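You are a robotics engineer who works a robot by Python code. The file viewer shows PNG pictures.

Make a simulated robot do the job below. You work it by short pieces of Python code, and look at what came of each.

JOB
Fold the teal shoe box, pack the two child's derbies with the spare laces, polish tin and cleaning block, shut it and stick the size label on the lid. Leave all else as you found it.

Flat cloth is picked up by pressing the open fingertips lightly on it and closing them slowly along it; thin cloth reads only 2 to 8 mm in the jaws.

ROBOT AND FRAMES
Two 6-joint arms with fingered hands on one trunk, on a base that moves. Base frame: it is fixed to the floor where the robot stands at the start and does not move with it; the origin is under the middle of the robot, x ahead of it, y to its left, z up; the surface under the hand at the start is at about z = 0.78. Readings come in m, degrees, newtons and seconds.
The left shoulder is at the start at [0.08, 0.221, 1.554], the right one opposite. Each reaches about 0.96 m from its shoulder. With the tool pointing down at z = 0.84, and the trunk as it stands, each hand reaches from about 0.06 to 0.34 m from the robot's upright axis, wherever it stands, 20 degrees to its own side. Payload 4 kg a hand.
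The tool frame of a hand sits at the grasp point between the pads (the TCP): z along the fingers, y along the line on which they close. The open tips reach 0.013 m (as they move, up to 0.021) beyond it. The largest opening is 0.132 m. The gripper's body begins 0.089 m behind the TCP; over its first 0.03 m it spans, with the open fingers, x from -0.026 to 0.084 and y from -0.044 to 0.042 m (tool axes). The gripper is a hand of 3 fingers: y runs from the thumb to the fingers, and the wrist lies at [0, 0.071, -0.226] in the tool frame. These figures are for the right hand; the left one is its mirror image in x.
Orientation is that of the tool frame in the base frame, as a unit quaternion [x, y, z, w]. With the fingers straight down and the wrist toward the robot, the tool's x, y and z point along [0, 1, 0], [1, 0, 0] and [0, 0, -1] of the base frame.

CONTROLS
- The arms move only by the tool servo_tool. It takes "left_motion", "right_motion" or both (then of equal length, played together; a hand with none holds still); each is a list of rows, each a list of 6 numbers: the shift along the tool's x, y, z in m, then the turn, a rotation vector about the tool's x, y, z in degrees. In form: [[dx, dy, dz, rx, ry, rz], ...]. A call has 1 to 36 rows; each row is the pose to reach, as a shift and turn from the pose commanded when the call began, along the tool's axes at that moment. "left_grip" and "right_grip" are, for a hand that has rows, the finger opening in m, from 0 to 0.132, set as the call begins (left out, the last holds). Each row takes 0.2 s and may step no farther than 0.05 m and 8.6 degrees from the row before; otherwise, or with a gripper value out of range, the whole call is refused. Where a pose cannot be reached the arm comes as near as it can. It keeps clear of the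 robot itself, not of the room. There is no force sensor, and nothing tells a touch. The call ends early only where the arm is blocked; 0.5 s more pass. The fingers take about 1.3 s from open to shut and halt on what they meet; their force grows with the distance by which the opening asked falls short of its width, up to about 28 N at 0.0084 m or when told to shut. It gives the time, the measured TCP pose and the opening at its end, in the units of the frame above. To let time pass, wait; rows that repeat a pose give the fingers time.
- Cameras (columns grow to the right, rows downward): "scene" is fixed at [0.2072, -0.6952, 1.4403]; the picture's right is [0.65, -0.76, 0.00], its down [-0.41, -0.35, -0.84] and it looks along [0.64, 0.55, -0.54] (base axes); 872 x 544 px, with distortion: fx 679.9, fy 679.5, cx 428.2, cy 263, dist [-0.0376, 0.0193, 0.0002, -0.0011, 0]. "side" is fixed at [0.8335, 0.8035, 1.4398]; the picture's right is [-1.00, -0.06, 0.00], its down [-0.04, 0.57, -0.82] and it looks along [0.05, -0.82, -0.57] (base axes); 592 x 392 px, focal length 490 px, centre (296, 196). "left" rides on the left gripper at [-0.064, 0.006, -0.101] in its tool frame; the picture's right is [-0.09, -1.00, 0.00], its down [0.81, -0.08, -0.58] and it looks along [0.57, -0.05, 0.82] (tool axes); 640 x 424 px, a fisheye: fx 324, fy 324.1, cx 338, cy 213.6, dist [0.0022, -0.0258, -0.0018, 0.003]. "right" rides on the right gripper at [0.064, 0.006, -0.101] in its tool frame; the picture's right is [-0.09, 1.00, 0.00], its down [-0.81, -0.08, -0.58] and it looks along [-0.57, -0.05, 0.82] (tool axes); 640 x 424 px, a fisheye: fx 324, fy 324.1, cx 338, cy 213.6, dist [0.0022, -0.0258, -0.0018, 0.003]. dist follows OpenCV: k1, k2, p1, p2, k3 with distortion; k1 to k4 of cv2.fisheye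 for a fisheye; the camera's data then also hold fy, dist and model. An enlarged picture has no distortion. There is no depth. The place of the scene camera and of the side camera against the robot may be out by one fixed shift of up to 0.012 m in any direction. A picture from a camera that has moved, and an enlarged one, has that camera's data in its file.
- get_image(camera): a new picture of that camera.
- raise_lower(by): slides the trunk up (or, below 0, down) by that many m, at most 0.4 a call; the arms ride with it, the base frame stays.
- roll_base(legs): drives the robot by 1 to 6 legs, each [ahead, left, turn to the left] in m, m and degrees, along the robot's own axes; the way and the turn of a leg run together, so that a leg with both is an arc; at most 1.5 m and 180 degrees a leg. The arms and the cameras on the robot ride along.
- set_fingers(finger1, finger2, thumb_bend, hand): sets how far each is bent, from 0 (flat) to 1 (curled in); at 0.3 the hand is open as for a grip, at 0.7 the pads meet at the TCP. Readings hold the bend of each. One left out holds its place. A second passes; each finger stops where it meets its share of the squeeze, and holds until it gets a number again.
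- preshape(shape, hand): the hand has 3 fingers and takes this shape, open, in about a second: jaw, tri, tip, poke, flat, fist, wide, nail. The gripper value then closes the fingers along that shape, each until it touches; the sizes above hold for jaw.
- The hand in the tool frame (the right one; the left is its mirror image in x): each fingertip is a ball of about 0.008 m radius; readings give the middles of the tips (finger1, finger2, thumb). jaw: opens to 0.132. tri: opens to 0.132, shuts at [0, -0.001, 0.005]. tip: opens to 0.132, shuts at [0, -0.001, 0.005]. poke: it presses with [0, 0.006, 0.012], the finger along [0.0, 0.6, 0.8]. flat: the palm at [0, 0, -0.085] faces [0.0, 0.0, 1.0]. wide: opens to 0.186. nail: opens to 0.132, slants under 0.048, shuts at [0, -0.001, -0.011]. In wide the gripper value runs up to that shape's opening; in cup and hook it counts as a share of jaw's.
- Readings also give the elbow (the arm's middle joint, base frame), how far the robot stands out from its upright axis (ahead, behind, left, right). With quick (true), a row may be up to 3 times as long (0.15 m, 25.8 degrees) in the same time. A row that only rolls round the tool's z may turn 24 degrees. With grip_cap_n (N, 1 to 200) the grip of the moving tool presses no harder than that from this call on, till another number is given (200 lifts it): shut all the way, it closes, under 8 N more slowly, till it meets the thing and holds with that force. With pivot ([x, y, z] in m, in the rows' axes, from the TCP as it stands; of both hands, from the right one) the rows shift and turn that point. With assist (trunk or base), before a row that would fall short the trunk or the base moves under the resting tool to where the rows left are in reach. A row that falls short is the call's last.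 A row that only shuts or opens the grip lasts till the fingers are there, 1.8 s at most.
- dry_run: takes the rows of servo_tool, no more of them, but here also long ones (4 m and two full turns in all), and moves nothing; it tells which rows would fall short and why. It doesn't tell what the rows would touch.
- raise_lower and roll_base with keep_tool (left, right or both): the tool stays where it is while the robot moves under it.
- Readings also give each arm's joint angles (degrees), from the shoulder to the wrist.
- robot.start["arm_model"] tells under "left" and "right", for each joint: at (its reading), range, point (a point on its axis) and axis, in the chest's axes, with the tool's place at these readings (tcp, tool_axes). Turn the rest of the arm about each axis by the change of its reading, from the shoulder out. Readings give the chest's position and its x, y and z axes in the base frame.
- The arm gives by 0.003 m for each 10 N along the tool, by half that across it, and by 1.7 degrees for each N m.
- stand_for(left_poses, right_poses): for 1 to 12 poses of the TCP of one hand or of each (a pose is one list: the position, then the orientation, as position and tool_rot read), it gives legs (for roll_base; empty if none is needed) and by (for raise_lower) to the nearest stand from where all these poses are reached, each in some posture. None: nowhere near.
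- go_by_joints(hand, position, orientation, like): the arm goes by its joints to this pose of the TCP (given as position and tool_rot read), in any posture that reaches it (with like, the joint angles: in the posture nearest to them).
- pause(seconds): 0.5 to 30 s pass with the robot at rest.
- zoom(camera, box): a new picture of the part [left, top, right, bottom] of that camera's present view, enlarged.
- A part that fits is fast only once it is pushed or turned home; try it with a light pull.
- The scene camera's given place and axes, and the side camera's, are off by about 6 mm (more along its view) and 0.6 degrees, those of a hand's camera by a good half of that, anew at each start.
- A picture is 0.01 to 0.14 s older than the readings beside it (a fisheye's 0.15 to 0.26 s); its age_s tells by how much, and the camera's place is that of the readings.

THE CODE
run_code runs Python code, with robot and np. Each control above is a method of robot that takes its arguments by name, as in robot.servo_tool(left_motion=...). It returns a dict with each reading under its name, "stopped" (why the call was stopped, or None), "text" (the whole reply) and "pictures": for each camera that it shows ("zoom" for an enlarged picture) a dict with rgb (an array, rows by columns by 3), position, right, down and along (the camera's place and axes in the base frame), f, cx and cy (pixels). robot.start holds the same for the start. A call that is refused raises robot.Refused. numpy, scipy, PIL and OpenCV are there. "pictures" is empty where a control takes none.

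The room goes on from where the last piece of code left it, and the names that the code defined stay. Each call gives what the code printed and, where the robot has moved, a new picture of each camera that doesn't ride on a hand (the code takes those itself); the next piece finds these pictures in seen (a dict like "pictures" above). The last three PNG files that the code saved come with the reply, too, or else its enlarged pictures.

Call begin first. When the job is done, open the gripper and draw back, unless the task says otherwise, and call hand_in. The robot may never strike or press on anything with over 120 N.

Request:
begin()

```text
The code runs in /workdir/runs/start0.
t: 0.0
left_position: [0.7278, 0.2214, 1.0144]
left_tool_rot: [0.685, 0.685, 0.174, 0.175]
left_width: 0.132
left_shape: jaw
left_bend: [0.3, 0.3, 0.3]
left_fingertips: [[-0.0121, 0.0738, 0.0056], [0.0117, 0.074, 0.005], [-0.0001, -0.0748, 0.0044]]
left_joint angles: [0.0, 36.8, 0.0, 55.1, 0.0, -103.0, 0.0]
left_elbow: [0.3361, 0.2207, 1.2731]
right_position: [0.6588, -0.1785, 1.013]
right_tool_rot: [0.707, 0.708, -0.002, 0.0]
right_width: 0.132
right_shape: jaw
right_bend: [0.3, 0.3, 0.3]
right_fingertips: [[0.0116, 0.0738, 0.0055], [-0.0124, 0.0738, 0.0053], [0.0002, -0.0747, 0.0041]]
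right_joint angles: [-3.7, 53.3, 0.0, 22.8, 2.6, -115.9, 4.0]
right_elbow: [0.4044, -0.1992, 1.359]
trunk travel left (down, up): [-0.806, 0.034]
robot x, y, heading: [-0.0017, 0.0003, -0.1]
stands out: [0.807, 0.29, 0.293, 0.297]
chest position: [0.0059, 0.0001, 1.5545]
chest axes: [[1.0, 0.0, -0.0039], [0.0, 1.0, -0.0001], [0.0039, 0.0001, 1.0]]
at 0 s; pictures: scene, side
```

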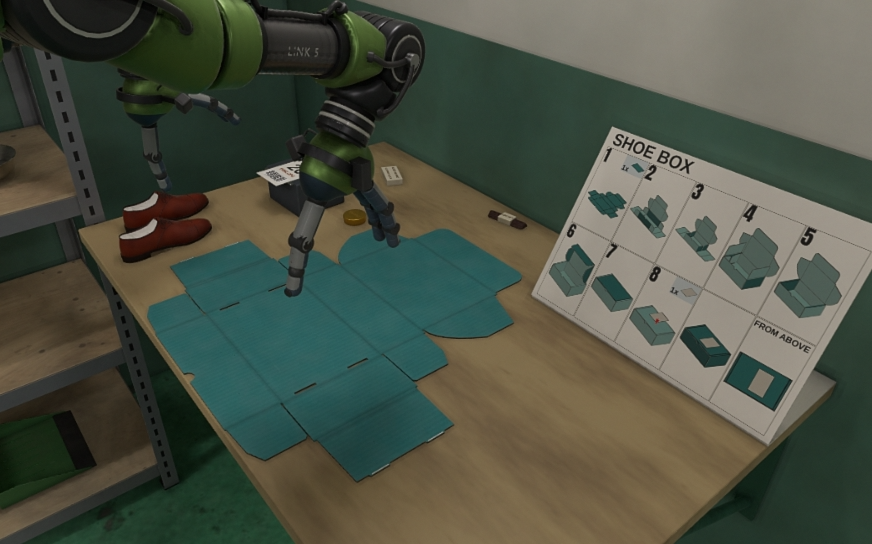

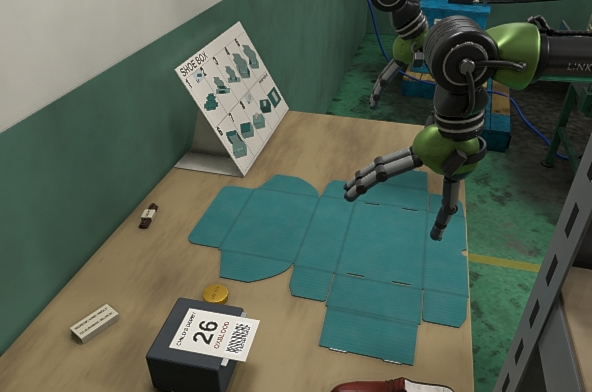

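```python
from PIL import Image
import json
print({k:(v if k not in('pictures','text') else '') for k,v in robot.start.items()})
print({k:{a:b for a,b in v.items() if a!='rgb'} for k,v in robot.start['pictures'].items()})
def save(p,name):
    Image.fromarray(np.asarray(p['rgb']).astype(np.uint8)).save(name)
r=robot.zoom(camera='scene',box=[520,110,872,460]); save(r['pictures']['zoom'],'a.png')
print({a:b for a,b in r['pictures']['zoom'].items() if a!='rgb'}, r['pictures']['zoom']['rgb'].shape)
r=robot.zoom(camera='scene',box=[570,140,740,300]); save(r['pictures']['zoom'],'b.png')
r=robot.zoom(camera='scene',box=[690,190,860,350]); save(r['pictures']['zoom'],'c.png')
```

```text
{'stopped': None, 'text': '', 't': 0.0, 'left_position': [0.7278, 0.2214, 1.0144], 'left_tool_rot': [0.685, 0.685, 0.174, 0.175], 'left_width': 0.132, 'left_shape': 'jaw', 'left_bend': [0.3, 0.3, 0.3], 'left_fingertips': [[-0.0121, 0.0738, 0.0056], [0.0117, 0.074, 0.005], [-0.0001, -0.0748, 0.0044]], 'left_joint angles': [0.0, 36.8, 0.0, 55.1, 0.0, -103.0, 0.0], 'left_elbow': [0.3361, 0.2207, 1.2731], 'right_position': [0.6588, -0.1785, 1.013], 'right_tool_rot': [0.707, 0.708, -0.002, 0.0], 'right_width': 0.132, 'right_shape': 'jaw', 'right_bend': [0.3, 0.3, 0.3], 'right_fingertips': [[0.0116, 0.0738, 0.0055], [-0.0124, 0.0738, 0.0053], [0.0002, -0.0747, 0.0041]], 'right_joint angles': [-3.7, 53.3, 0.0, 22.8, 2.6, -115.9, 4.0], 'right_elbow': [0.4044, -0.1992, 1.359], 'trunk travel left (down, up)': [-0.806, 0.034], 'robot x, y, heading': [-0.0017, 0.0003, -0.1], 'stands out': [0.807, 0.29, 0.293, 0.297], 'chest position': [0.0059, 0.0001, 1.5545], 'chest axes': [[1.0, 0.0, -0.0039], [0.0, 1.0, -0.0001], [0.0039, 0.0001, 1.0]], 'pictures': '', 'arm_model': {'left': {'at': [0.0, 36.75, 0.0, 55.06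, 0.0, -103.01, -0.01], 'range': [[-107.0, 107.0], [-66.0, 124.0], [0.0, 0.0], [2.0, 147.0], [-164.0, 164.0], [-115.0, 115.0], [-172.0, 172.0]], 'point': [[0.0736, 0.2206, 0.1041], [0.074, 0.2206, 0.0005], [0.1416, 0.2207, -0.0894], [0.3298, 0.2207, -0.2763], [0.4406, 0.2207, -0.3103], [0.673, 0.2207, -0.3021], [0.6597, 0.2207, -0.3708]], 'axis': [[-0.0039, -0.0001, 1.0], [0.0, -1.0, -0.0001], [0.0, 0.0, 0.0], [0.0, -1.0, -0.0001], [-0.9994, 0.0, -0.0356], [0.0, -1.0, -0.0002], [0.1903, -0.0002, 0.9817]], 'slides': [False, False, False, False, False, False, False], 'tcp': [0.7206, 0.2207, -0.5336], 'tool_axes': [[0.0001, 1.0, 0.0002], [0.8744, -0.0002, 0.4852], [0.4852, 0.0001, -0.8744]]}, 'right': {'at': [-3.66, 53.28, 0.0, 22.81, 2.61, -115.88, 3.95], 'range': [[-107.0, 107.0], [-66.0, 124.0], [0.0, 0.0], [2.0, 147.0], [-164.0, 164.0], [-115.0, 115.0], [-172.0, 172.0]], 'point': [[0.0736, -0.221, 0.104], [0.074, -0.221, 0.0004], [0.1642, -0.2152, -0.0665], [0.3973, -0.2003, -0.1921], [0.4945, -0.1941, -0.2549], [0.72, -0.1797, -0.31], [0.6753, -0.1797, -0.3638]], 'axis': [[0.0039, 0.0001, -1.0], [0.0639, -0.998, 0.0001], [0.0, 0.0, 0.0], [0.0639, -0.998, 0.0001], [0.9696, 0.062, -0.2367], [0.053, -0.9976, -0.0441], [-0.6381, 0.0001, -0.7699]], 'slides': [False, False, False, False, False, False, False], 'tcp': [0.6506, -0.1797, -0.536], 'tool_axes': [[0.0, 1.0, 0.0001], [1.0, 0.0, 0.0061], [0.0061, 0.0001, -1.0]]}}}
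{'scene': {'position': array([ 0.2072, -0.6952,  1.4403]), 'right': array([ 0.6468, -0.7627,  0.    ]), 'down': array([-0.4101, -0.3477, -0.8432]), 'along': array([ 0.6431,  0.5453, -0.5377]), 'f': 679.9, 'cx': 428.2, 'cy': 263.0, 'fy': 679.5, 'dist': array([-0.0376,  0.0193,  0.0002, -0.0011,  0.    ]), 'model': 'radial', 'age_s': 0.048}, 'right': {'position': array([ 0.6641, -0.115 ,  1.1137]), 'right': array([ 0.9958, -0.0914, -0.0019]), 'down': array([-0.0738, -0.8153,  0.5744]), 'along': array([-0.054 , -0.5718, -0.8186]), 'f': 324.0, 'cx': 338.0, 'cy': 213.6, 'fy': 324.1, 'dist': array([ 0.0022, -0.0258, -0.0018,  0.003 ]), 'model': 'fisheye', 'age_s': 0.181}, 'left': {'position': array([0.6854, 0.1559, 1.106 ]), 'right': array([-0.8741, -0.0925, -0.4768]), 'down': array([-0.3419,  0.8146,  0.4687]), 'along': array([ 0.345 ,  0.5727, -0.7437]), 'f': 324.0, 'cx': 338.0, 'cy': 213.6, 'fy': 324.1, 'dist': array([ 0.0022, -0.0258, -0.0018,  0.003 ]), 'model': 'fisheye', 'age_s': 0.218}, 'side': {'position': array([0.8335, 0.8035, 1.4398]), 'right': array([-0.9981, -0.0618,  0.    ]), 'down': array([-0.035 ,  0.5654, -0.8241]), 'along': array([ 0.0509, -0.8225, -0.5665]), 'f': 490.1, 'cx': 296.0, 'cy': 196.0, 'age_s': 0.043}}
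{'position': array([ 0.2072, -0.6952,  1.4403]), 'right': array([ 0.6468, -0.7627,  0.    ]), 'down': array([-0.4101, -0.3477, -0.8432]), 'along': array([ 0.6431,  0.5453, -0.5377]), 'f': 1041.5, 'cx': 168.9, 'cy': 238.2, 'age_s': 0.048} (545, 872, 3)
at 0 s; pictures: a.png, b.png, c.png
```

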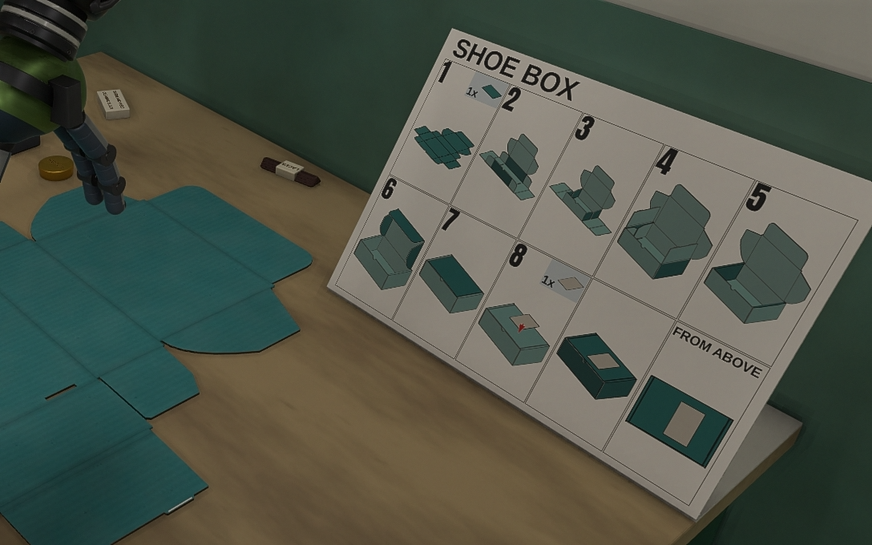

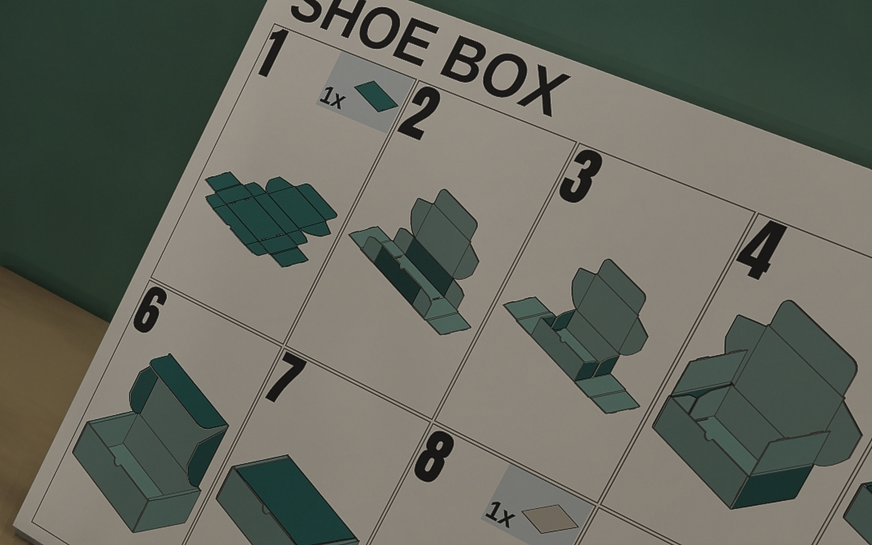

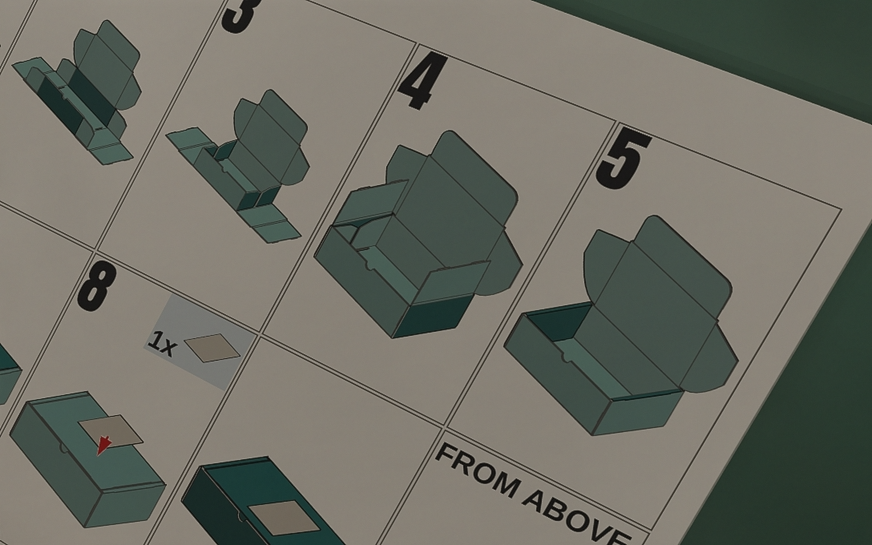

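```python
r=robot.zoom(camera='scene',box=[540,235,660,330]); save(r['pictures']['zoom'],'a.png')
r=robot.zoom(camera='scene',box=[660,300,820,420]); save(r['pictures']['zoom'],'b.png')
a=robot.get_image(camera='left')['pictures']['left']; b=robot.get_image(camera='right')['pictures']['right']
Image.fromarray(np.vstack([a['rgb'],b['rgb']])).save('c.png')
```

```text
at 0 s; pictures: a.png, b.png, c.png
```

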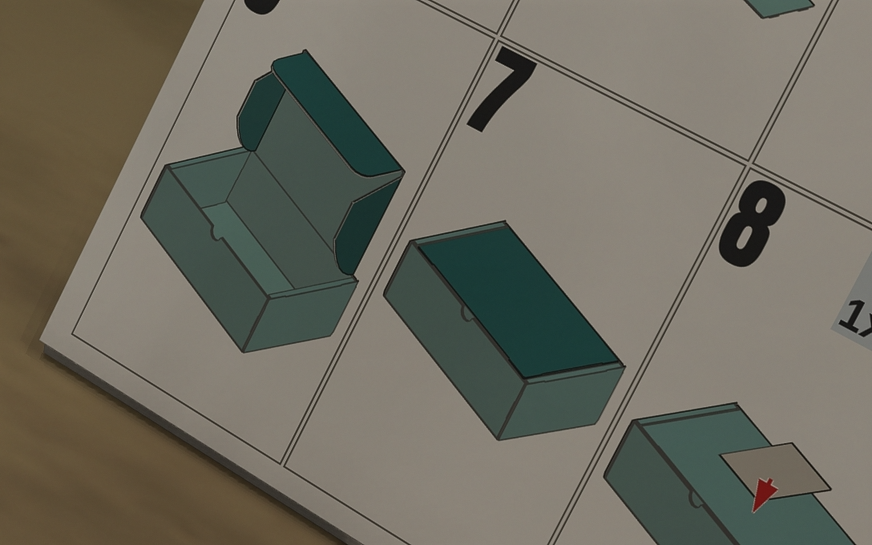

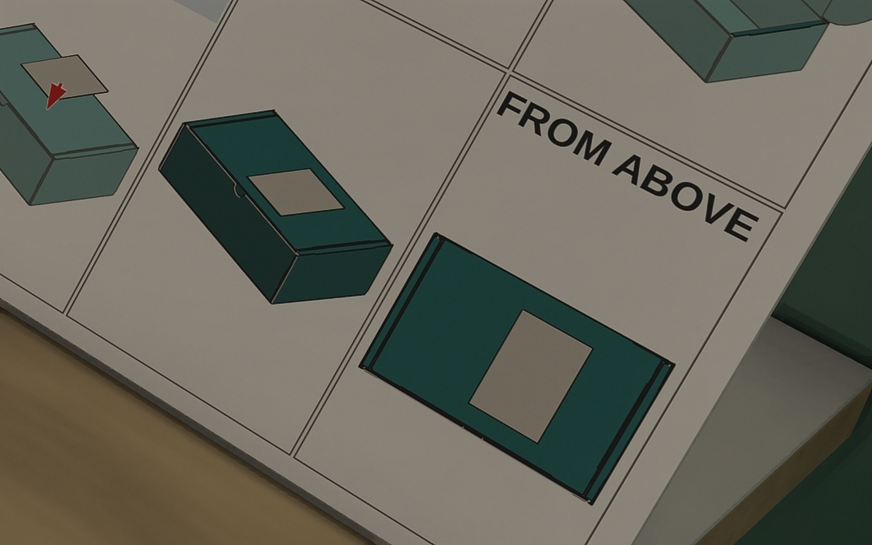

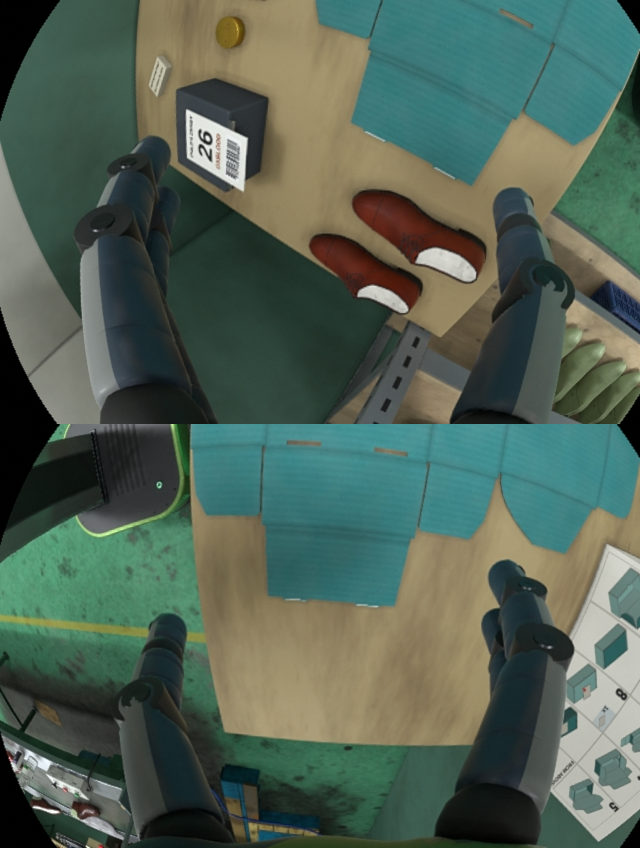

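```python
import cv2
from scipy.spatial.transform import Rotation as Rot, Slerp
from PIL import ImageDraw
np.set_printoptions(precision=4,suppress=True,linewidth=160)
def camR(p): return np.array([p['right'],p['down'],p['along']],float)
def proj(p,P):
    P=np.asarray(P,float); sh=P.shape[:-1]
    c=(P.reshape(-1,3)-np.asarray(p['position']))@camR(p).T
    fx=p['f']; fy=p.get('fy',fx); m=p.get('model')
    if m=='fisheye':
        r=np.hypot(c[:,0],c[:,1]); th=np.arctan2(r,c[:,2]); k=p['dist']
        td=th*(1+k[0]*th**2+k[1]*th**4+k[2]*th**6+k[3]*th**8)
        s=td/np.maximum(r,1e-9); x=c[:,0]*s; y=c[:,1]*s
        bad=th>1.45
    else:
        z=np.maximum(c[:,2],1e-6); x=c[:,0]/z; y=c[:,1]/z; bad=c[:,2]<=0
        if m=='radial':
            k1,k2,p1,p2,k3=p['dist']; r2=x*x+y*y; g=1+k1*r2+k2*r2*r2+k3*r2**3
            x,y=x*g+2*p1*x*y+p2*(r2+2*x*x), y*g+p1*(r2+2*y*y)+2*p2*x*y
    uv=np.stack([fx*x+p['cx'],fy*y+p['cy']],-1); uv[bad]=-1e4
    return uv.reshape(sh+(2,))
def ray(p,uv):
    fx=p['f']; fy=p.get('fy',fx); m=p.get('model')
    K=np.array([[fx,0,p['cx']],[0,fy,p['cy']],[0,0,1.]])
    if m=='fisheye':
        x=(uv[0]-p['cx'])/fx; y=(uv[1]-p['cy'])/fy; td=np.hypot(x,y); th=td; k=p['dist']
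        for i in range(30):
            th=th-(th*(1+k[0]*th**2+k[1]*th**4+k[2]*th**6+k[3]*th**8)-td)/(1+3*k[0]*th**2+5*k[1]*th**4+7*k[2]*th**6+9*k[3]*th**8)
        d=np.array([x/max(td,1e-9)*np.sin(th),y/max(td,1e-9)*np.sin(th),np.cos(th)])
    elif m=='radial':
        q=cv2.undistortPoints(np.array([[uv]],float),K,np.array(p['dist'],float))[0,0]; d=np.array([q[0],q[1],1])
    else: d=np.array([(uv[0]-p['cx'])/fx,(uv[1]-p['cy'])/fy,1])
    d=camR(p).T@d; return d/np.linalg.norm(d)
def onz(p,uv,z):
    d=ray(p,uv); o=np.asarray(p['position']); return o+d*(z-o[2])/d[2]
def tri(*obs):
    A=np.zeros((3,3)); b=np.zeros(3)
    for p,uv in obs:
        d=ray(p,uv); M=np.eye(3)-np.outer(d,d); A+=M; b+=M@np.asarray(p['position'])
    X=np.linalg.solve(A,b)
    return X,[float(np.linalg.norm(np.cross(X-np.asarray(p['position']),ray(p,uv)))) for p,uv in obs]
def ortho(p,z,xr=(0.4,1.2),yr=(-0.45,0.65),res=0.001,grid=0.05,gain=1.0):
    xs=np.arange(xr[1],xr[0],-res); ys=np.arange(yr[1],yr[0],-res)
    X,Y=np.meshgrid(xs,ys,indexing='ij'); P=np.stack([X,Y,np.full_like(X,z)],-1)
    uv=proj(p,P).astype(np.float32)
    im=cv2.remap(np.asarray(p['rgb']).astype(np.uint8),uv[...,0],uv[...,1],cv2.INTER_CUBIC)
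    im=np.clip(im*gain,0,255).astype(np.uint8)
    I=Image.fromarray(im); d=ImageDraw.Draw(I)
    if grid:
        for x in np.arange(np.ceil(xr[0]/grid)*grid,xr[1],grid):
            v=(xr[1]-x)/res; d.text((0,v-5),'%.2f'%x,fill=(255,255,0))
            for y in np.arange(np.ceil(yr[0]/grid)*grid,yr[1],grid):
                u=(yr[1]-y)/res; d.line([u-3,v,u+3,v],fill=(255,255,0)); d.line([u,v-3,u,v+3],fill=(255,255,0))
        for y in np.arange(np.ceil(yr[0]/grid)*grid,yr[1],grid):
            d.text(((yr[1]-y)/res-12,0),'%.2f'%y,fill=(255,255,0))
    return I
P0=robot.start['pictures']
ortho(P0['scene'],0.783,gain=1.5).save('a.png'); ortho(P0['side'],0.783,gain=1.2).save('b.png'); ortho(P0['left'],0.783).save('c.png')
```

```text
at 0 s; pictures: a.png, b.png, c.png
```

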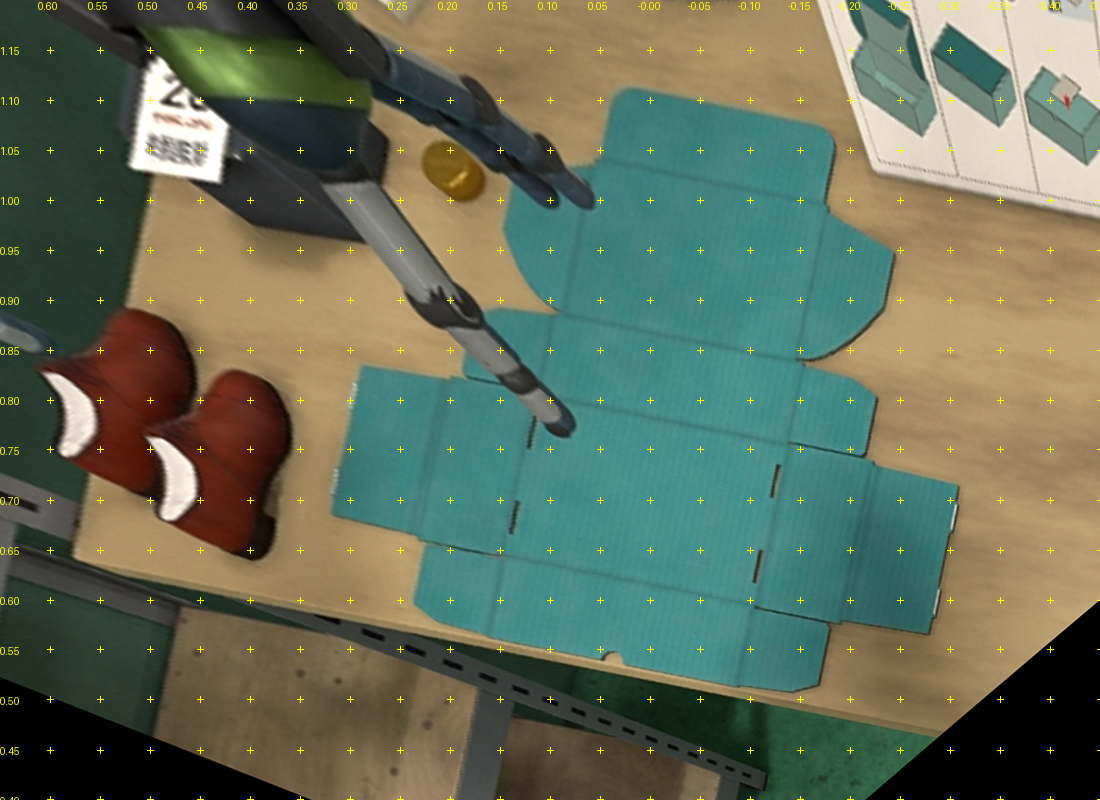

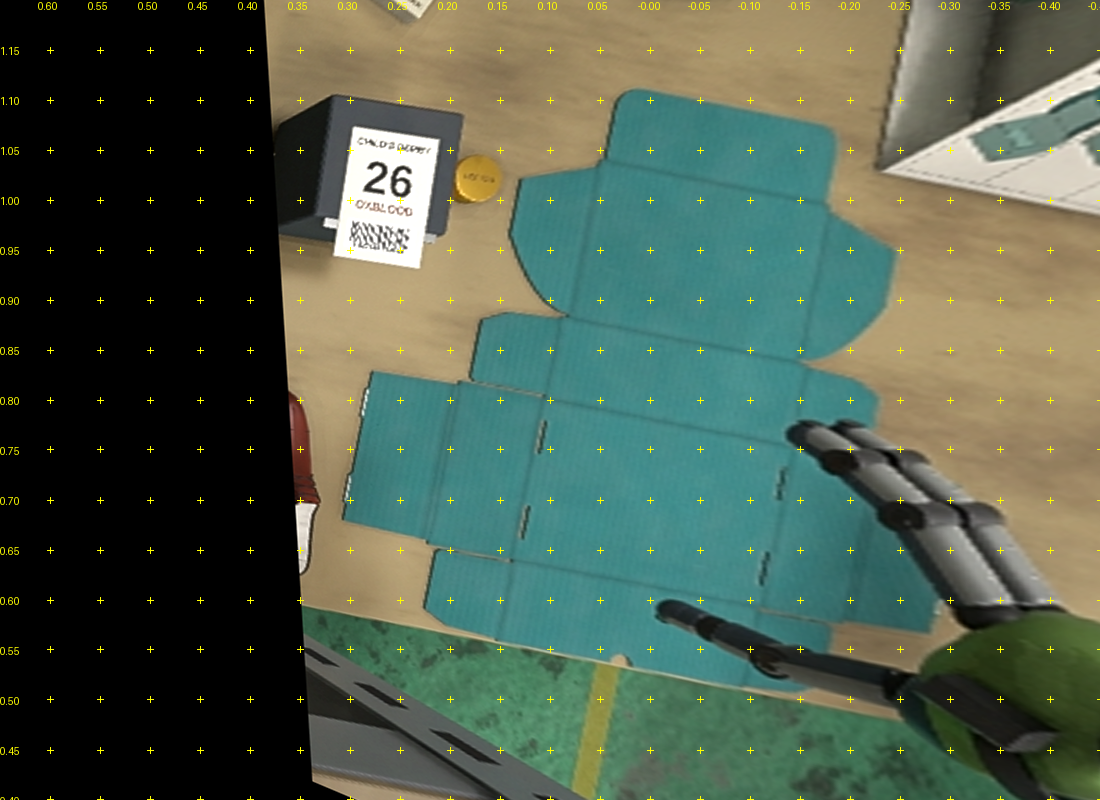

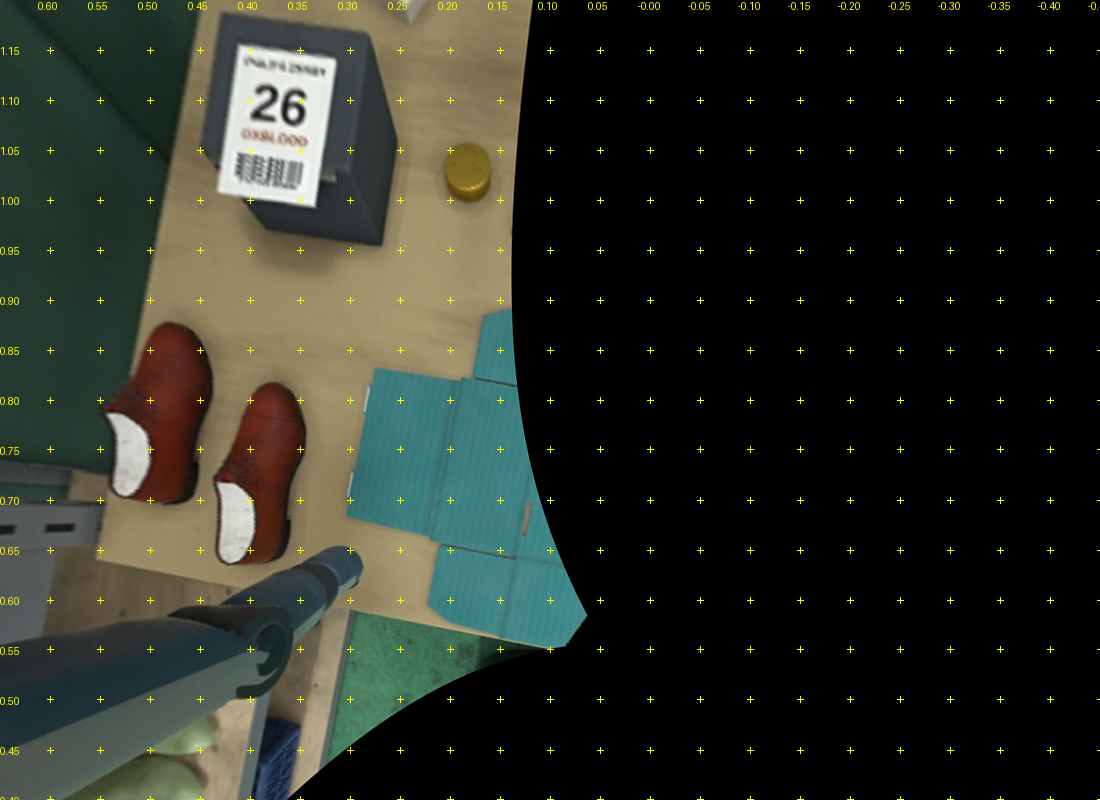

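```python
z1=robot.zoom(camera='scene',box=[130,220,540,490])['pictures']['zoom']
z2=robot.zoom(camera='side',box=[180,160,480,370])['pictures']['zoom']
z3=robot.zoom(camera='side',box=[60,190,330,392])['pictures']['zoom']
save(z1,'a.png');save(z2,'b.png');save(z3,'c.png')
print(z1['rgb'].shape,z2['rgb'].shape)
```

```text
(545, 872, 3) (392, 592, 3)
at 0 s; pictures: a.png, b.png, c.png
```

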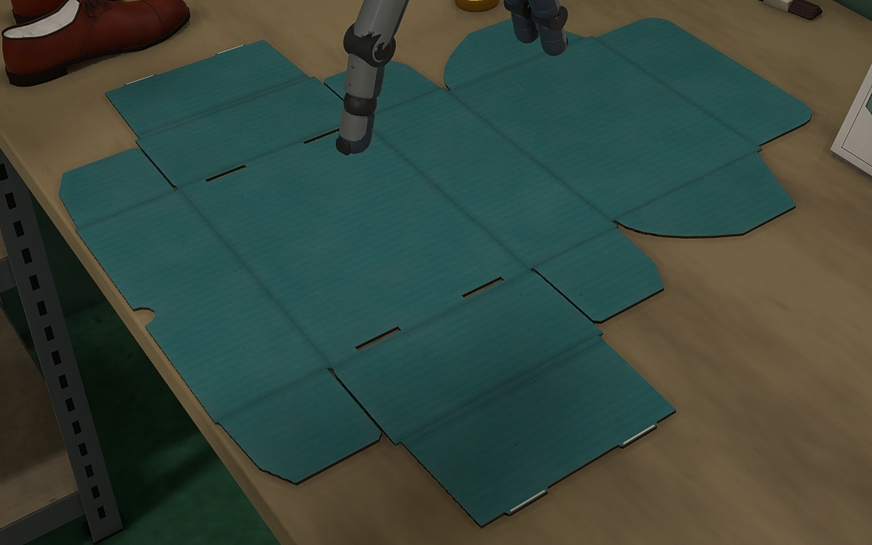

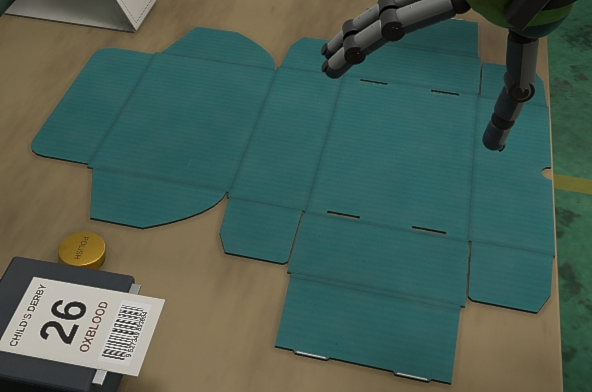

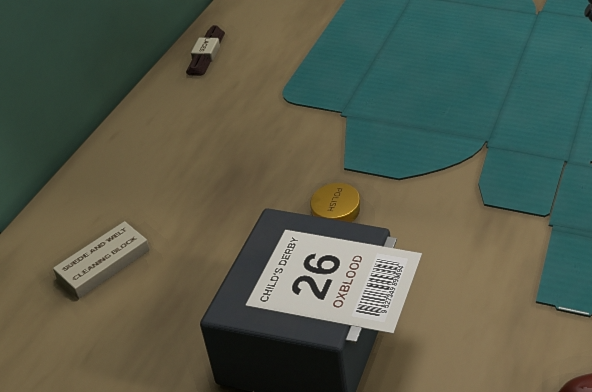

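```python
AM=robot.start['arm_model']
from scipy.optimize import least_squares
IDX=[0,1,3,4,5,6]
def fk(h,q,full=False):
    m=AM[h]; R=np.eye(3); t=np.zeros(3); pts=[]
    for i in range(7):
        p=np.array(m['point'][i]); pts.append(R@p+t)
        if i==2: continue
        a=np.array(m['axis'][i]); a=a/np.linalg.norm(a)
        Ri=Rot.from_rotvec(a*np.radians(q[i]-m['at'][i])).as_matrix()
        t=t+R@(p-Ri@p); R=R@Ri
    P=R@np.array(m['tcp'])+t; T=R@np.array(m['tool_axes']).T
    return (P,T,np.array(pts)) if full else (P,T)
S=dict(robot.start)
def chest(S):
    return np.array(S['chest position']),np.array(S['chest axes']).T
for h in('left','right'):
    c,C=chest(S); P,T,pts=fk(h,S[h+'_joint angles'],True)
    print(c+C@P,S[h+'_position'],Rot.from_matrix(C@T).as_quat(),S[h+'_tool_rot'])
    print((pts-P)@T)
print(np.array(AM['left']['point']))
print(robot.dry_run(left_motion=[[0,0,0.05,0,0,0]])['text'])
```

```text
[0.7251 0.2208 1.0189] [0.7278, 0.2214, 1.0144] [0.6847 0.6847 0.1765 0.1764] [0.685, 0.685, 0.174, 0.175]
[[ 0.0001 -0.2558 -0.8716]
 [ 0.0001 -0.3059 -0.7809]
 [ 0.0001 -0.2905 -0.6695]
 [ 0.0001 -0.2168 -0.4146]
 [ 0.0001 -0.1365 -0.3311]
 [ 0.      0.0707 -0.2255]
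 [ 0.      0.0257 -0.1719]]
[ 0.6544 -0.1794  1.0162] [0.6588, -0.1785, 1.013] [0.7071 0.7071 0.0005 0.001 ] [0.707, 0.708, -0.002, 0.0]
[[-0.0419 -0.5732 -0.6432]
 [-0.0419 -0.5734 -0.5396]
 [-0.036  -0.4836 -0.4722]
 [-0.0209 -0.2512 -0.3453]
 [-0.0146 -0.1544 -0.282 ]
 [ 0.      0.0708 -0.2256]
 [ 0.      0.0258 -0.172 ]]
[[ 0.0736  0.2206  0.1041]
 [ 0.074   0.2206  0.0005]
 [ 0.1416  0.2207 -0.0894]
 [ 0.3298  0.2207 -0.2763]
 [ 0.4406  0.2207 -0.3103]
 [ 0.673   0.2207 -0.3021]
 [ 0.6597  0.2207 -0.3708]]
every row is in reach
left fingertips at the last pose, as now bent (base frame): [[0.818, 0.209, 1.003], [0.818, 0.233, 1.003], [0.687, 0.221, 0.932]]
at 0 s; pictures: scene, side
```

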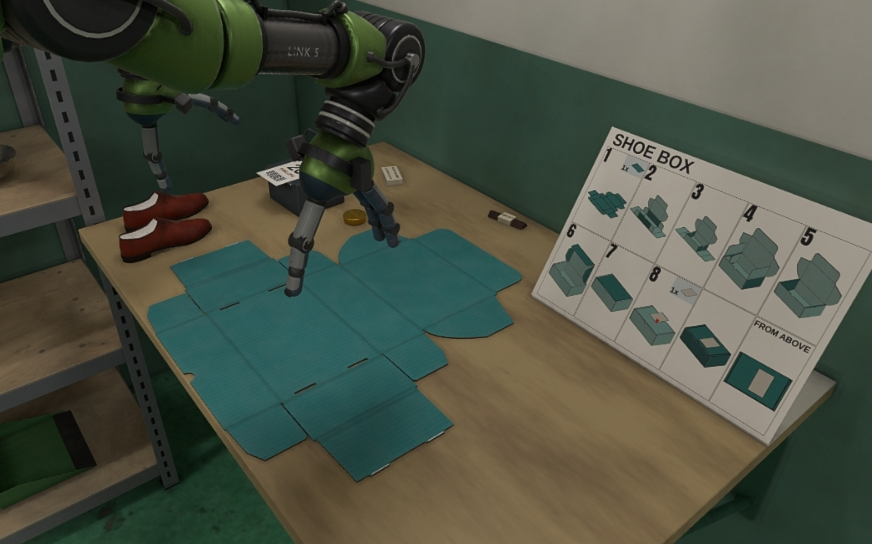

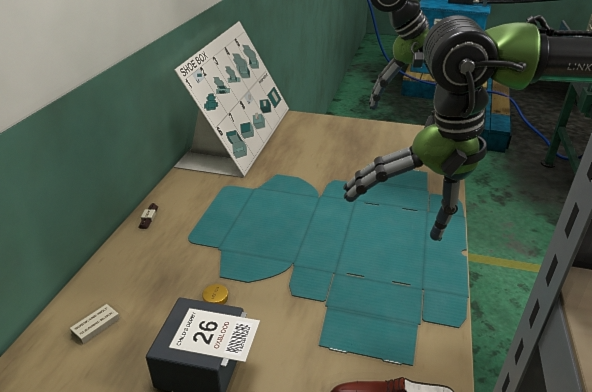

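```python
import time
_AX={h:[np.array(a)/max(np.linalg.norm(a),1e-9) for a in AM[h]['axis']] for h in AM}
_PT={h:[np.array(a) for a in AM[h]['point']] for h in AM}
def _rod(a,t):
    K=np.array([[0,-a[2],a[1]],[a[2],0,-a[0]],[-a[1],a[0],0]]); return np.eye(3)+np.sin(t)*K+(1-np.cos(t))*K@K
def fkj(h,q):
    m=AM[h]; R=np.eye(3); t=np.zeros(3); ps=[]; ax=[]
    for i in IDX:
        p=_PT[h][i]; ps.append(R@p+t); ax.append(R@_AX[h][i])
        Ri=_rod(_AX[h][i],np.radians(q[i]-m['at'][i])); t=t+R@(p-Ri@p); R=R@Ri
    P=R@np.array(m['tcp'])+t; T=R@np.array(m['tool_axes']).T
    ps=np.array(ps); ax=np.array(ax)
    return P,T,np.vstack([np.cross(ax,P-ps).T,ax.T]),ps
LO={h:np.array(AM[h]['range'])[:,0] for h in AM}; HI={h:np.array(AM[h]['range'])[:,1] for h in AM}
def ik(h,P,T,q0,ch=None,it=40):
    c,C=ch if ch is not None else chest(S)
    Pc=C.T@(np.asarray(P)-c); Tc=C.T@T; q=np.array(q0,float)
    for k in range(it):
        p,t,J,_=fkj(h,q); e=np.r_[Pc-p,0.3*Rot.from_matrix(Tc@t.T).as_rotvec()]
        if np.linalg.norm(e)<2e-4: break
        J=J.copy(); J[3:]*=0.3
        dq=np.degrees(J.T@np.linalg.solve(J@J.T+1e-4*np.eye(6),e)); m=np.abs(dq).max()
        if m>20: dq*=20/m
        q[IDX]+=dq; q=np.clip(q,LO[h],HI[h])
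    return q,np.linalg.norm(e)
SEEDS=[[0,40,0,50,0,-90,0],[0,40,0,50,0,-40,150],[0,40,0,50,0,-40,-150],[0,40,0,50,70,-70,70],[0,40,0,50,-70,-70,-70],[0,40,0,50,70,-70,-70],[0,40,0,50,-70,-70,70],[0,20,0,90,0,40,0],[0,40,0,50,140,60,0],[0,40,0,50,-140,60,0]]
def margin(h,q): return float(np.min(np.minimum(q-LO[h],HI[h]-q)[IDX]))
def iks(h,P,T,ch=None):
    out=[]
    for s in SEEDS:
        q,e=ik(h,P,T,s,ch)
        if e<1e-3 and not any(np.abs(q-o).max()<3 for o in out): out.append(q)
    return sorted(out,key=lambda q:-margin(h,q))
def mkR(z,y):
    z=np.array(z,float); z/=np.linalg.norm(z); y=np.array(y,float); y=y-z*(y@z); y/=np.linalg.norm(y)
    return np.array([np.cross(y,z),y,z]).T
def Rz(d): return Rot.from_euler('z',d,degrees=True).as_matrix()
def Ry(d): return Rot.from_euler('y',d,degrees=True).as_matrix()
def Rx(d): return Rot.from_euler('x',d,degrees=True).as_matrix()
DOWN=mkR([0,0,-1],[1,0,0])
t0=time.time()
for cz in (1.5,1.35,1.2,1.1):
  print('chest z',cz)
  for yaw in (0,45,90,135,180,-135,-90,-45):
    row=[]
    for x in (0.4,0.5,0.6,0.7,0.8,0.9):
        o=iks('right',[x,-0.1,0.82],Rz(yaw)@DOWN,(np.array([0,0,cz]),np.eye(3)))
        row.append('%3d'%margin('right',o[0]) if o else '  -')
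    print('  yaw %4d'%yaw,' '.join(row))
print(time.time()-t0)
```

```text
chest z 1.5
  yaw    0   -   2   -   -   -   -
  yaw   45   -   3   -   -   -   -
  yaw   90  11  18  11   -   -   -
  yaw  135  38  44  48   -   -   -
  yaw  180  27  18  14   -   -   -
  yaw -135  33  37  43   -   -   -
  yaw  -90  35  36  39   -   -   -
  yaw  -45   9  13   -   -   -   -
chest z 1.35
  yaw    0   -   -   -   -   -   -
  yaw   45   -   -   -   -   -   -
  yaw   90   -   -   6  10   -   -
  yaw  135  19  24  31  41   -   -
  yaw  180  17  11   7   6   -   -
  yaw -135  22  25  29  35   -   -
  yaw  -90  16  16  20  31   -   -
  yaw  -45   -   -   -   -   -   -
chest z 1.2
  yaw    0   -   -   -   -   -   -
  yaw   45   -   -   -   -   -   -
  yaw   90   -   -   -   2   -   -
  yaw  135   -   5  12  23  25   -
  yaw  180   7   5   3   3   3   -
  yaw -135   8  16  20  25  34   -
  yaw  -90   -   -   3  12   -   -
  yaw  -45   -   -   -   -   -   -
chest z 1.1
  yaw    0   -   -   -   -   -   -
  yaw   45   -   -   -   -   -   -
  yaw   90   -   -   -   -   -   -
  yaw  135   -   -   2  13  30   -
  yaw  180   -   1   1   1   1   -
  yaw -135   -   1   9  20  28   -
  yaw  -90   -   -   -   3   -   -
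  yaw  -45   -   -   -   -   -   -
36.73692989349365
at 0 s; pictures: none, as the robot has not moved
```

```python
def upd(r):
    for k,v in r.items():
        if k not in('pictures',): S[k]=v
    return r
def zoomat(cam,P,half=80):
    p=P0[cam]; u,v=proj(p,np.array(P,float)); H,W=p['rgb'].shape[:2]; hw=half*W/H
    l=min(max(0,u-hw),W-2*hw); t=min(max(0,v-half),H-2*half)
    return robot.zoom(camera=cam,box=[int(l),int(t),int(l+2*hw),int(t+2*half)])['pictures']['zoom']
def tile(ims,cols,name,scale=1.0):
    ims=[Image.fromarray(np.asarray(i['rgb']).astype(np.uint8)) if isinstance(i,dict) else i for i in ims]
    ims=[i.resize((int(i.width*scale),int(i.height*scale)),Image.LANCZOS) if scale!=1 else i for i in ims]
    w=max(i.width for i in ims); h=max(i.height for i in ims); rows=(len(ims)+cols-1)//cols
    I=Image.new('RGB',(w*cols,h*rows))
    for k,i in enumerate(ims): I.paste(i,((k%cols)*w,(k//cols)*h))
    I.save(name)
ims=[]
for sh in ('poke','flat','fist','wide','nail','jaw'):
    r=upd(robot.preshape(shape=sh,hand='left'))
    print(sh,r['left_bend'],r['left_fingertips'],r['left_width'])
    ims.append(zoomat('side',[0.70,0.22,1.05],70))
tile(ims,3,'a.png',0.8)
ims=[]
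for b in (0,0.15,0.5,0.7,0.85,1.0):
    r=upd(robot.set_fingers(finger1=b,finger2=b,thumb_bend=0.0 if b>0.6 else b,hand='left'))
    print(b,r['left_bend'],r['left_fingertips'],r['left_width'])
    ims.append(zoomat('side',[0.70,0.22,1.05],70))
tile(ims,3,'b.png',0.8)
```

```text
poke [0.75, 0.75, 0.73] [[-0.0124, 0.0126, -0.0203], [0.0122, 0.0123, -0.02], [0.0002, 0.0251, -0.012]] 0.0
flat [0.64, 0.64, 0.0] [[-0.0117, 0.012, 0.0143], [0.0112, 0.0123, 0.014], [-0.0003, 0.0204, 0.0027]] 0.126
fist [1.0, 1.0, 0.7] [[-0.012, -0.0375, -0.0707], [0.0119, -0.0365, -0.0762], [0.0, 0.0123, 0.002]] 0.0002
wide [1.0, 1.0, 0.29] [[-0.0117, -0.0569, -0.0446], [0.0119, -0.0587, -0.0436], [-0.0003, -0.0156, 0.0142]] 0.0002
nail [1.0, 1.0, 0.3] [[-0.0122, -0.059, -0.0441], [0.012, -0.0589, -0.0451], [-0.0002, -0.0159, 0.0131]] 0.058
jaw [1.0, 1.0, 0.3] [[-0.0116, -0.0581, -0.0426], [0.012, -0.0589, -0.0451], [0.0004, -0.0173, 0.014]] 0.0
0 [1.0, 1.0, 0.06] [[-0.0121, -0.058, -0.0522], [0.0116, -0.0597, -0.0503], [0.0001, -0.0305, 0.015]] 0.059
0.15 [1.0, 1.0, 0.22] [[-0.0118, -0.0597, -0.0512], [0.0116, -0.0597, -0.0503], [0.0001, -0.0228, 0.0151]] 0.0616
0.5 [1.0, 1.0, 0.74] [[-0.0126, -0.0568, -0.0547], [0.0117, -0.0575, -0.0553], [0.0002, 0.0108, -0.0037]] 0.0708
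0.7 [1.0, 1.0, 0.25] [[-0.012, -0.0579, -0.0514], [0.0121, -0.0595, -0.0533], [0.0002, -0.0174, 0.014]] 0.0629
0.85 [1.0, 1.0, 0.02] [[-0.0121, -0.0504, -0.0596], [0.0122, -0.0532, -0.0599], [0.0004, -0.0233, 0.0154]] 0.0663
1.0 [1.0, 1.0, 0.11] [[-0.0126, -0.0444, -0.0662], [0.0122, -0.051, -0.0612], [0.0005, -0.0183, 0.0152]] 0.0705
at 17 s; pictures: scene, side, a.png, b.png
```

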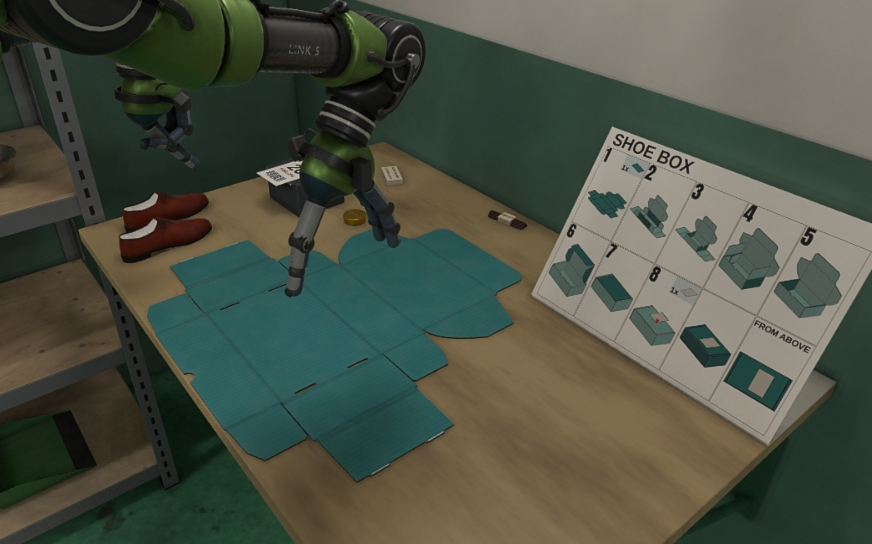

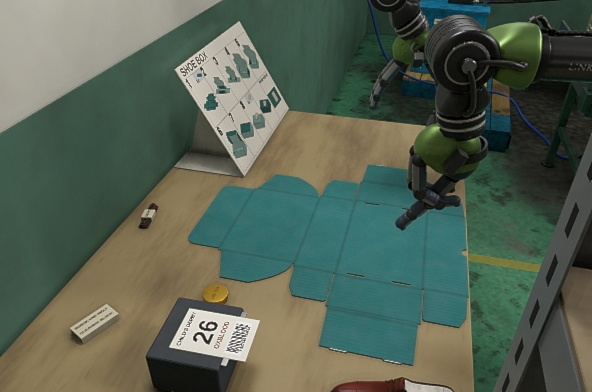

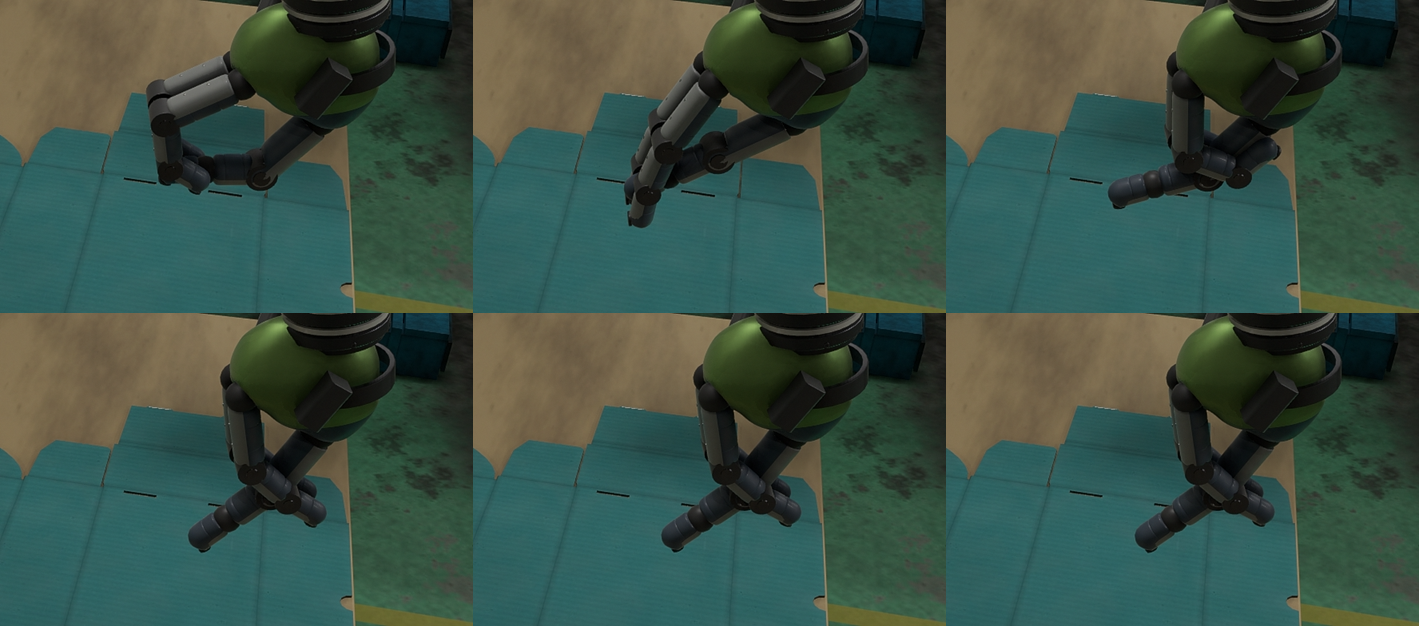

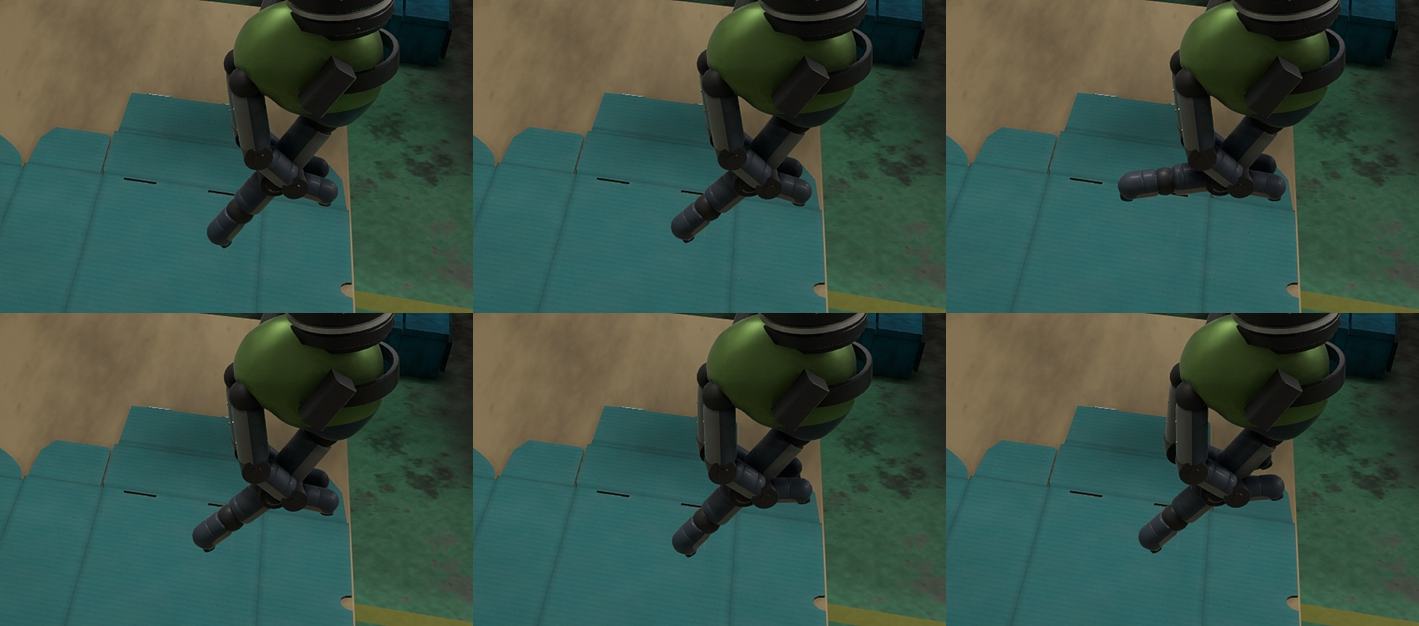

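```python
a=zoomat('side',[0.69,0.22,1.06],40); b=zoomat('scene',[0.69,0.22,1.06],50); c=robot.get_image(camera='left')['pictures']['left']
save(a,'a.png');save(b,'b.png');save(c,'c.png')
print(S['text'])
```

```text
t: 17.2
left_position: [0.7258, 0.2202, 1.0143]
left_tool_rot: [0.686, 0.685, 0.173, 0.174]
left_width: 0.0705
left_shape: fingers
left_bend: [1.0, 1.0, 0.11]
left_fingertips: [[-0.0126, -0.0444, -0.0662], [0.0122, -0.051, -0.0612], [0.0005, -0.0183, 0.0152]]
left_joint angles: [0.0, 36.4, 0.0, 55.9, 0.0, -103.5, 0.0]
left_elbow: [0.3315, 0.2202, 1.273]
right_position: [0.6591, -0.1786, 1.0128]
right_tool_rot: [0.707, 0.708, -0.002, -0.001]
right_width: 0.132
right_shape: jaw
right_bend: [0.3, 0.3, 0.3]
right_fingertips: [[0.0116, 0.0738, 0.0055], [-0.0124, 0.0738, 0.0053], [0.0002, -0.0747, 0.0041]]
right_joint angles: [-3.6, 53.9, 0.0, 21.4, 2.6, -115.3, 3.9]
right_elbow: [0.4058, -0.1997, 1.3652]
trunk travel left (down, up): [-0.806, 0.034]
robot x, y, heading: [-0.0017, 0.0003, -0.1]
stands out: [0.787, 0.29, 0.293, 0.297]
chest position: [0.0059, 0.0001, 1.5545]
chest axes: [[1.0, 0.0, -0.0039], [0.0, 1.0, -0.0001], [0.0039, 0.0001, 1.0]]
at 17 s; pictures: a.png, b.png, c.png
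```

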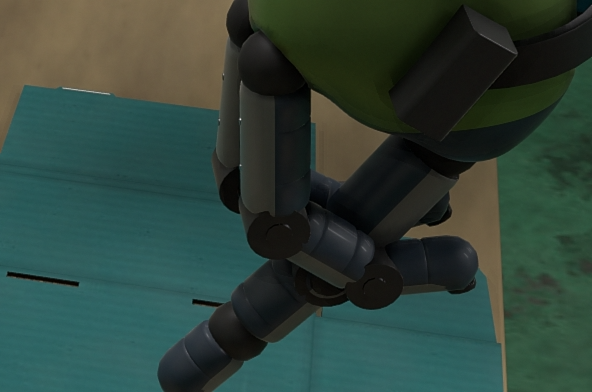

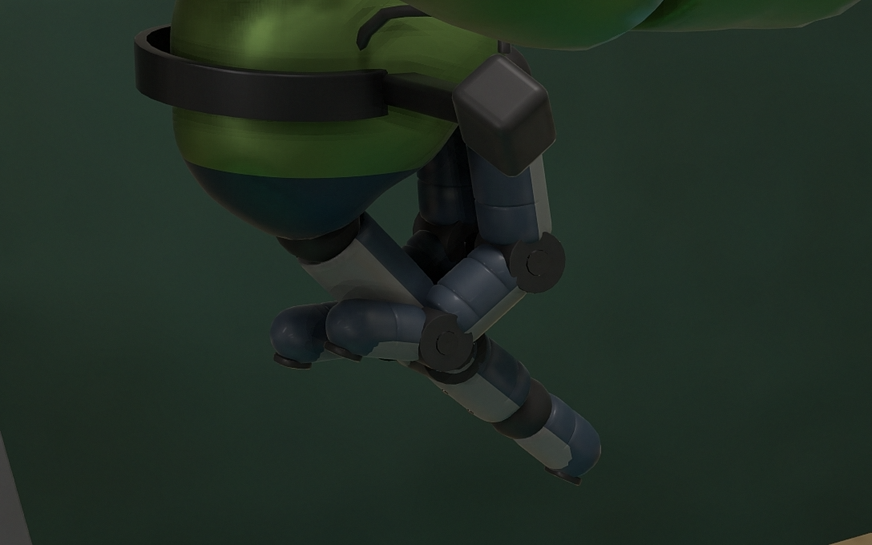

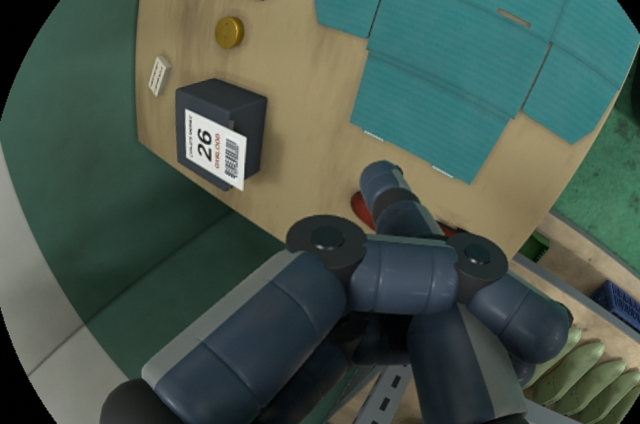

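```python
ims=[]
def fs(h,**k):
    r=upd(robot.set_fingers(hand=h,**k)); print(k,r[h+'_bend'],r[h+'_fingertips'],r['stopped']); return r
fs('left',thumb_bend=1.0); ims.append(zoomat('side',[0.69,0.22,1.06],50))
fs('left',finger1=0.2,finger2=0.2); ims.append(zoomat('side',[0.69,0.22,1.06],50))
r=upd(robot.pause(seconds=2)); print(r['left_bend'],r['left_fingertips']); ims.append(zoomat('side',[0.69,0.22,1.06],50))
tile(ims,3,'a.png',0.8)
```

```text
{'thumb_bend': 1.0} [1.0, 1.0, 0.71] [[-0.012, -0.0382, -0.068], [0.0128, -0.0451, -0.0636], [0.0, 0.0262, -0.0118]] None
{'finger1': 0.2, 'finger2': 0.2} [1.0, 1.0, 0.98] [[-0.0124, -0.0484, -0.0608], [0.0123, -0.0522, -0.0575], [-0.0011, 0.029, -0.0273]] None
[1.0, 1.0, 0.99] [[-0.0115, -0.0531, -0.0575], [0.0113, -0.0545, -0.0538], [-0.0002, 0.0281, -0.0271]]
at 22 s; pictures: scene, side, a.png
```

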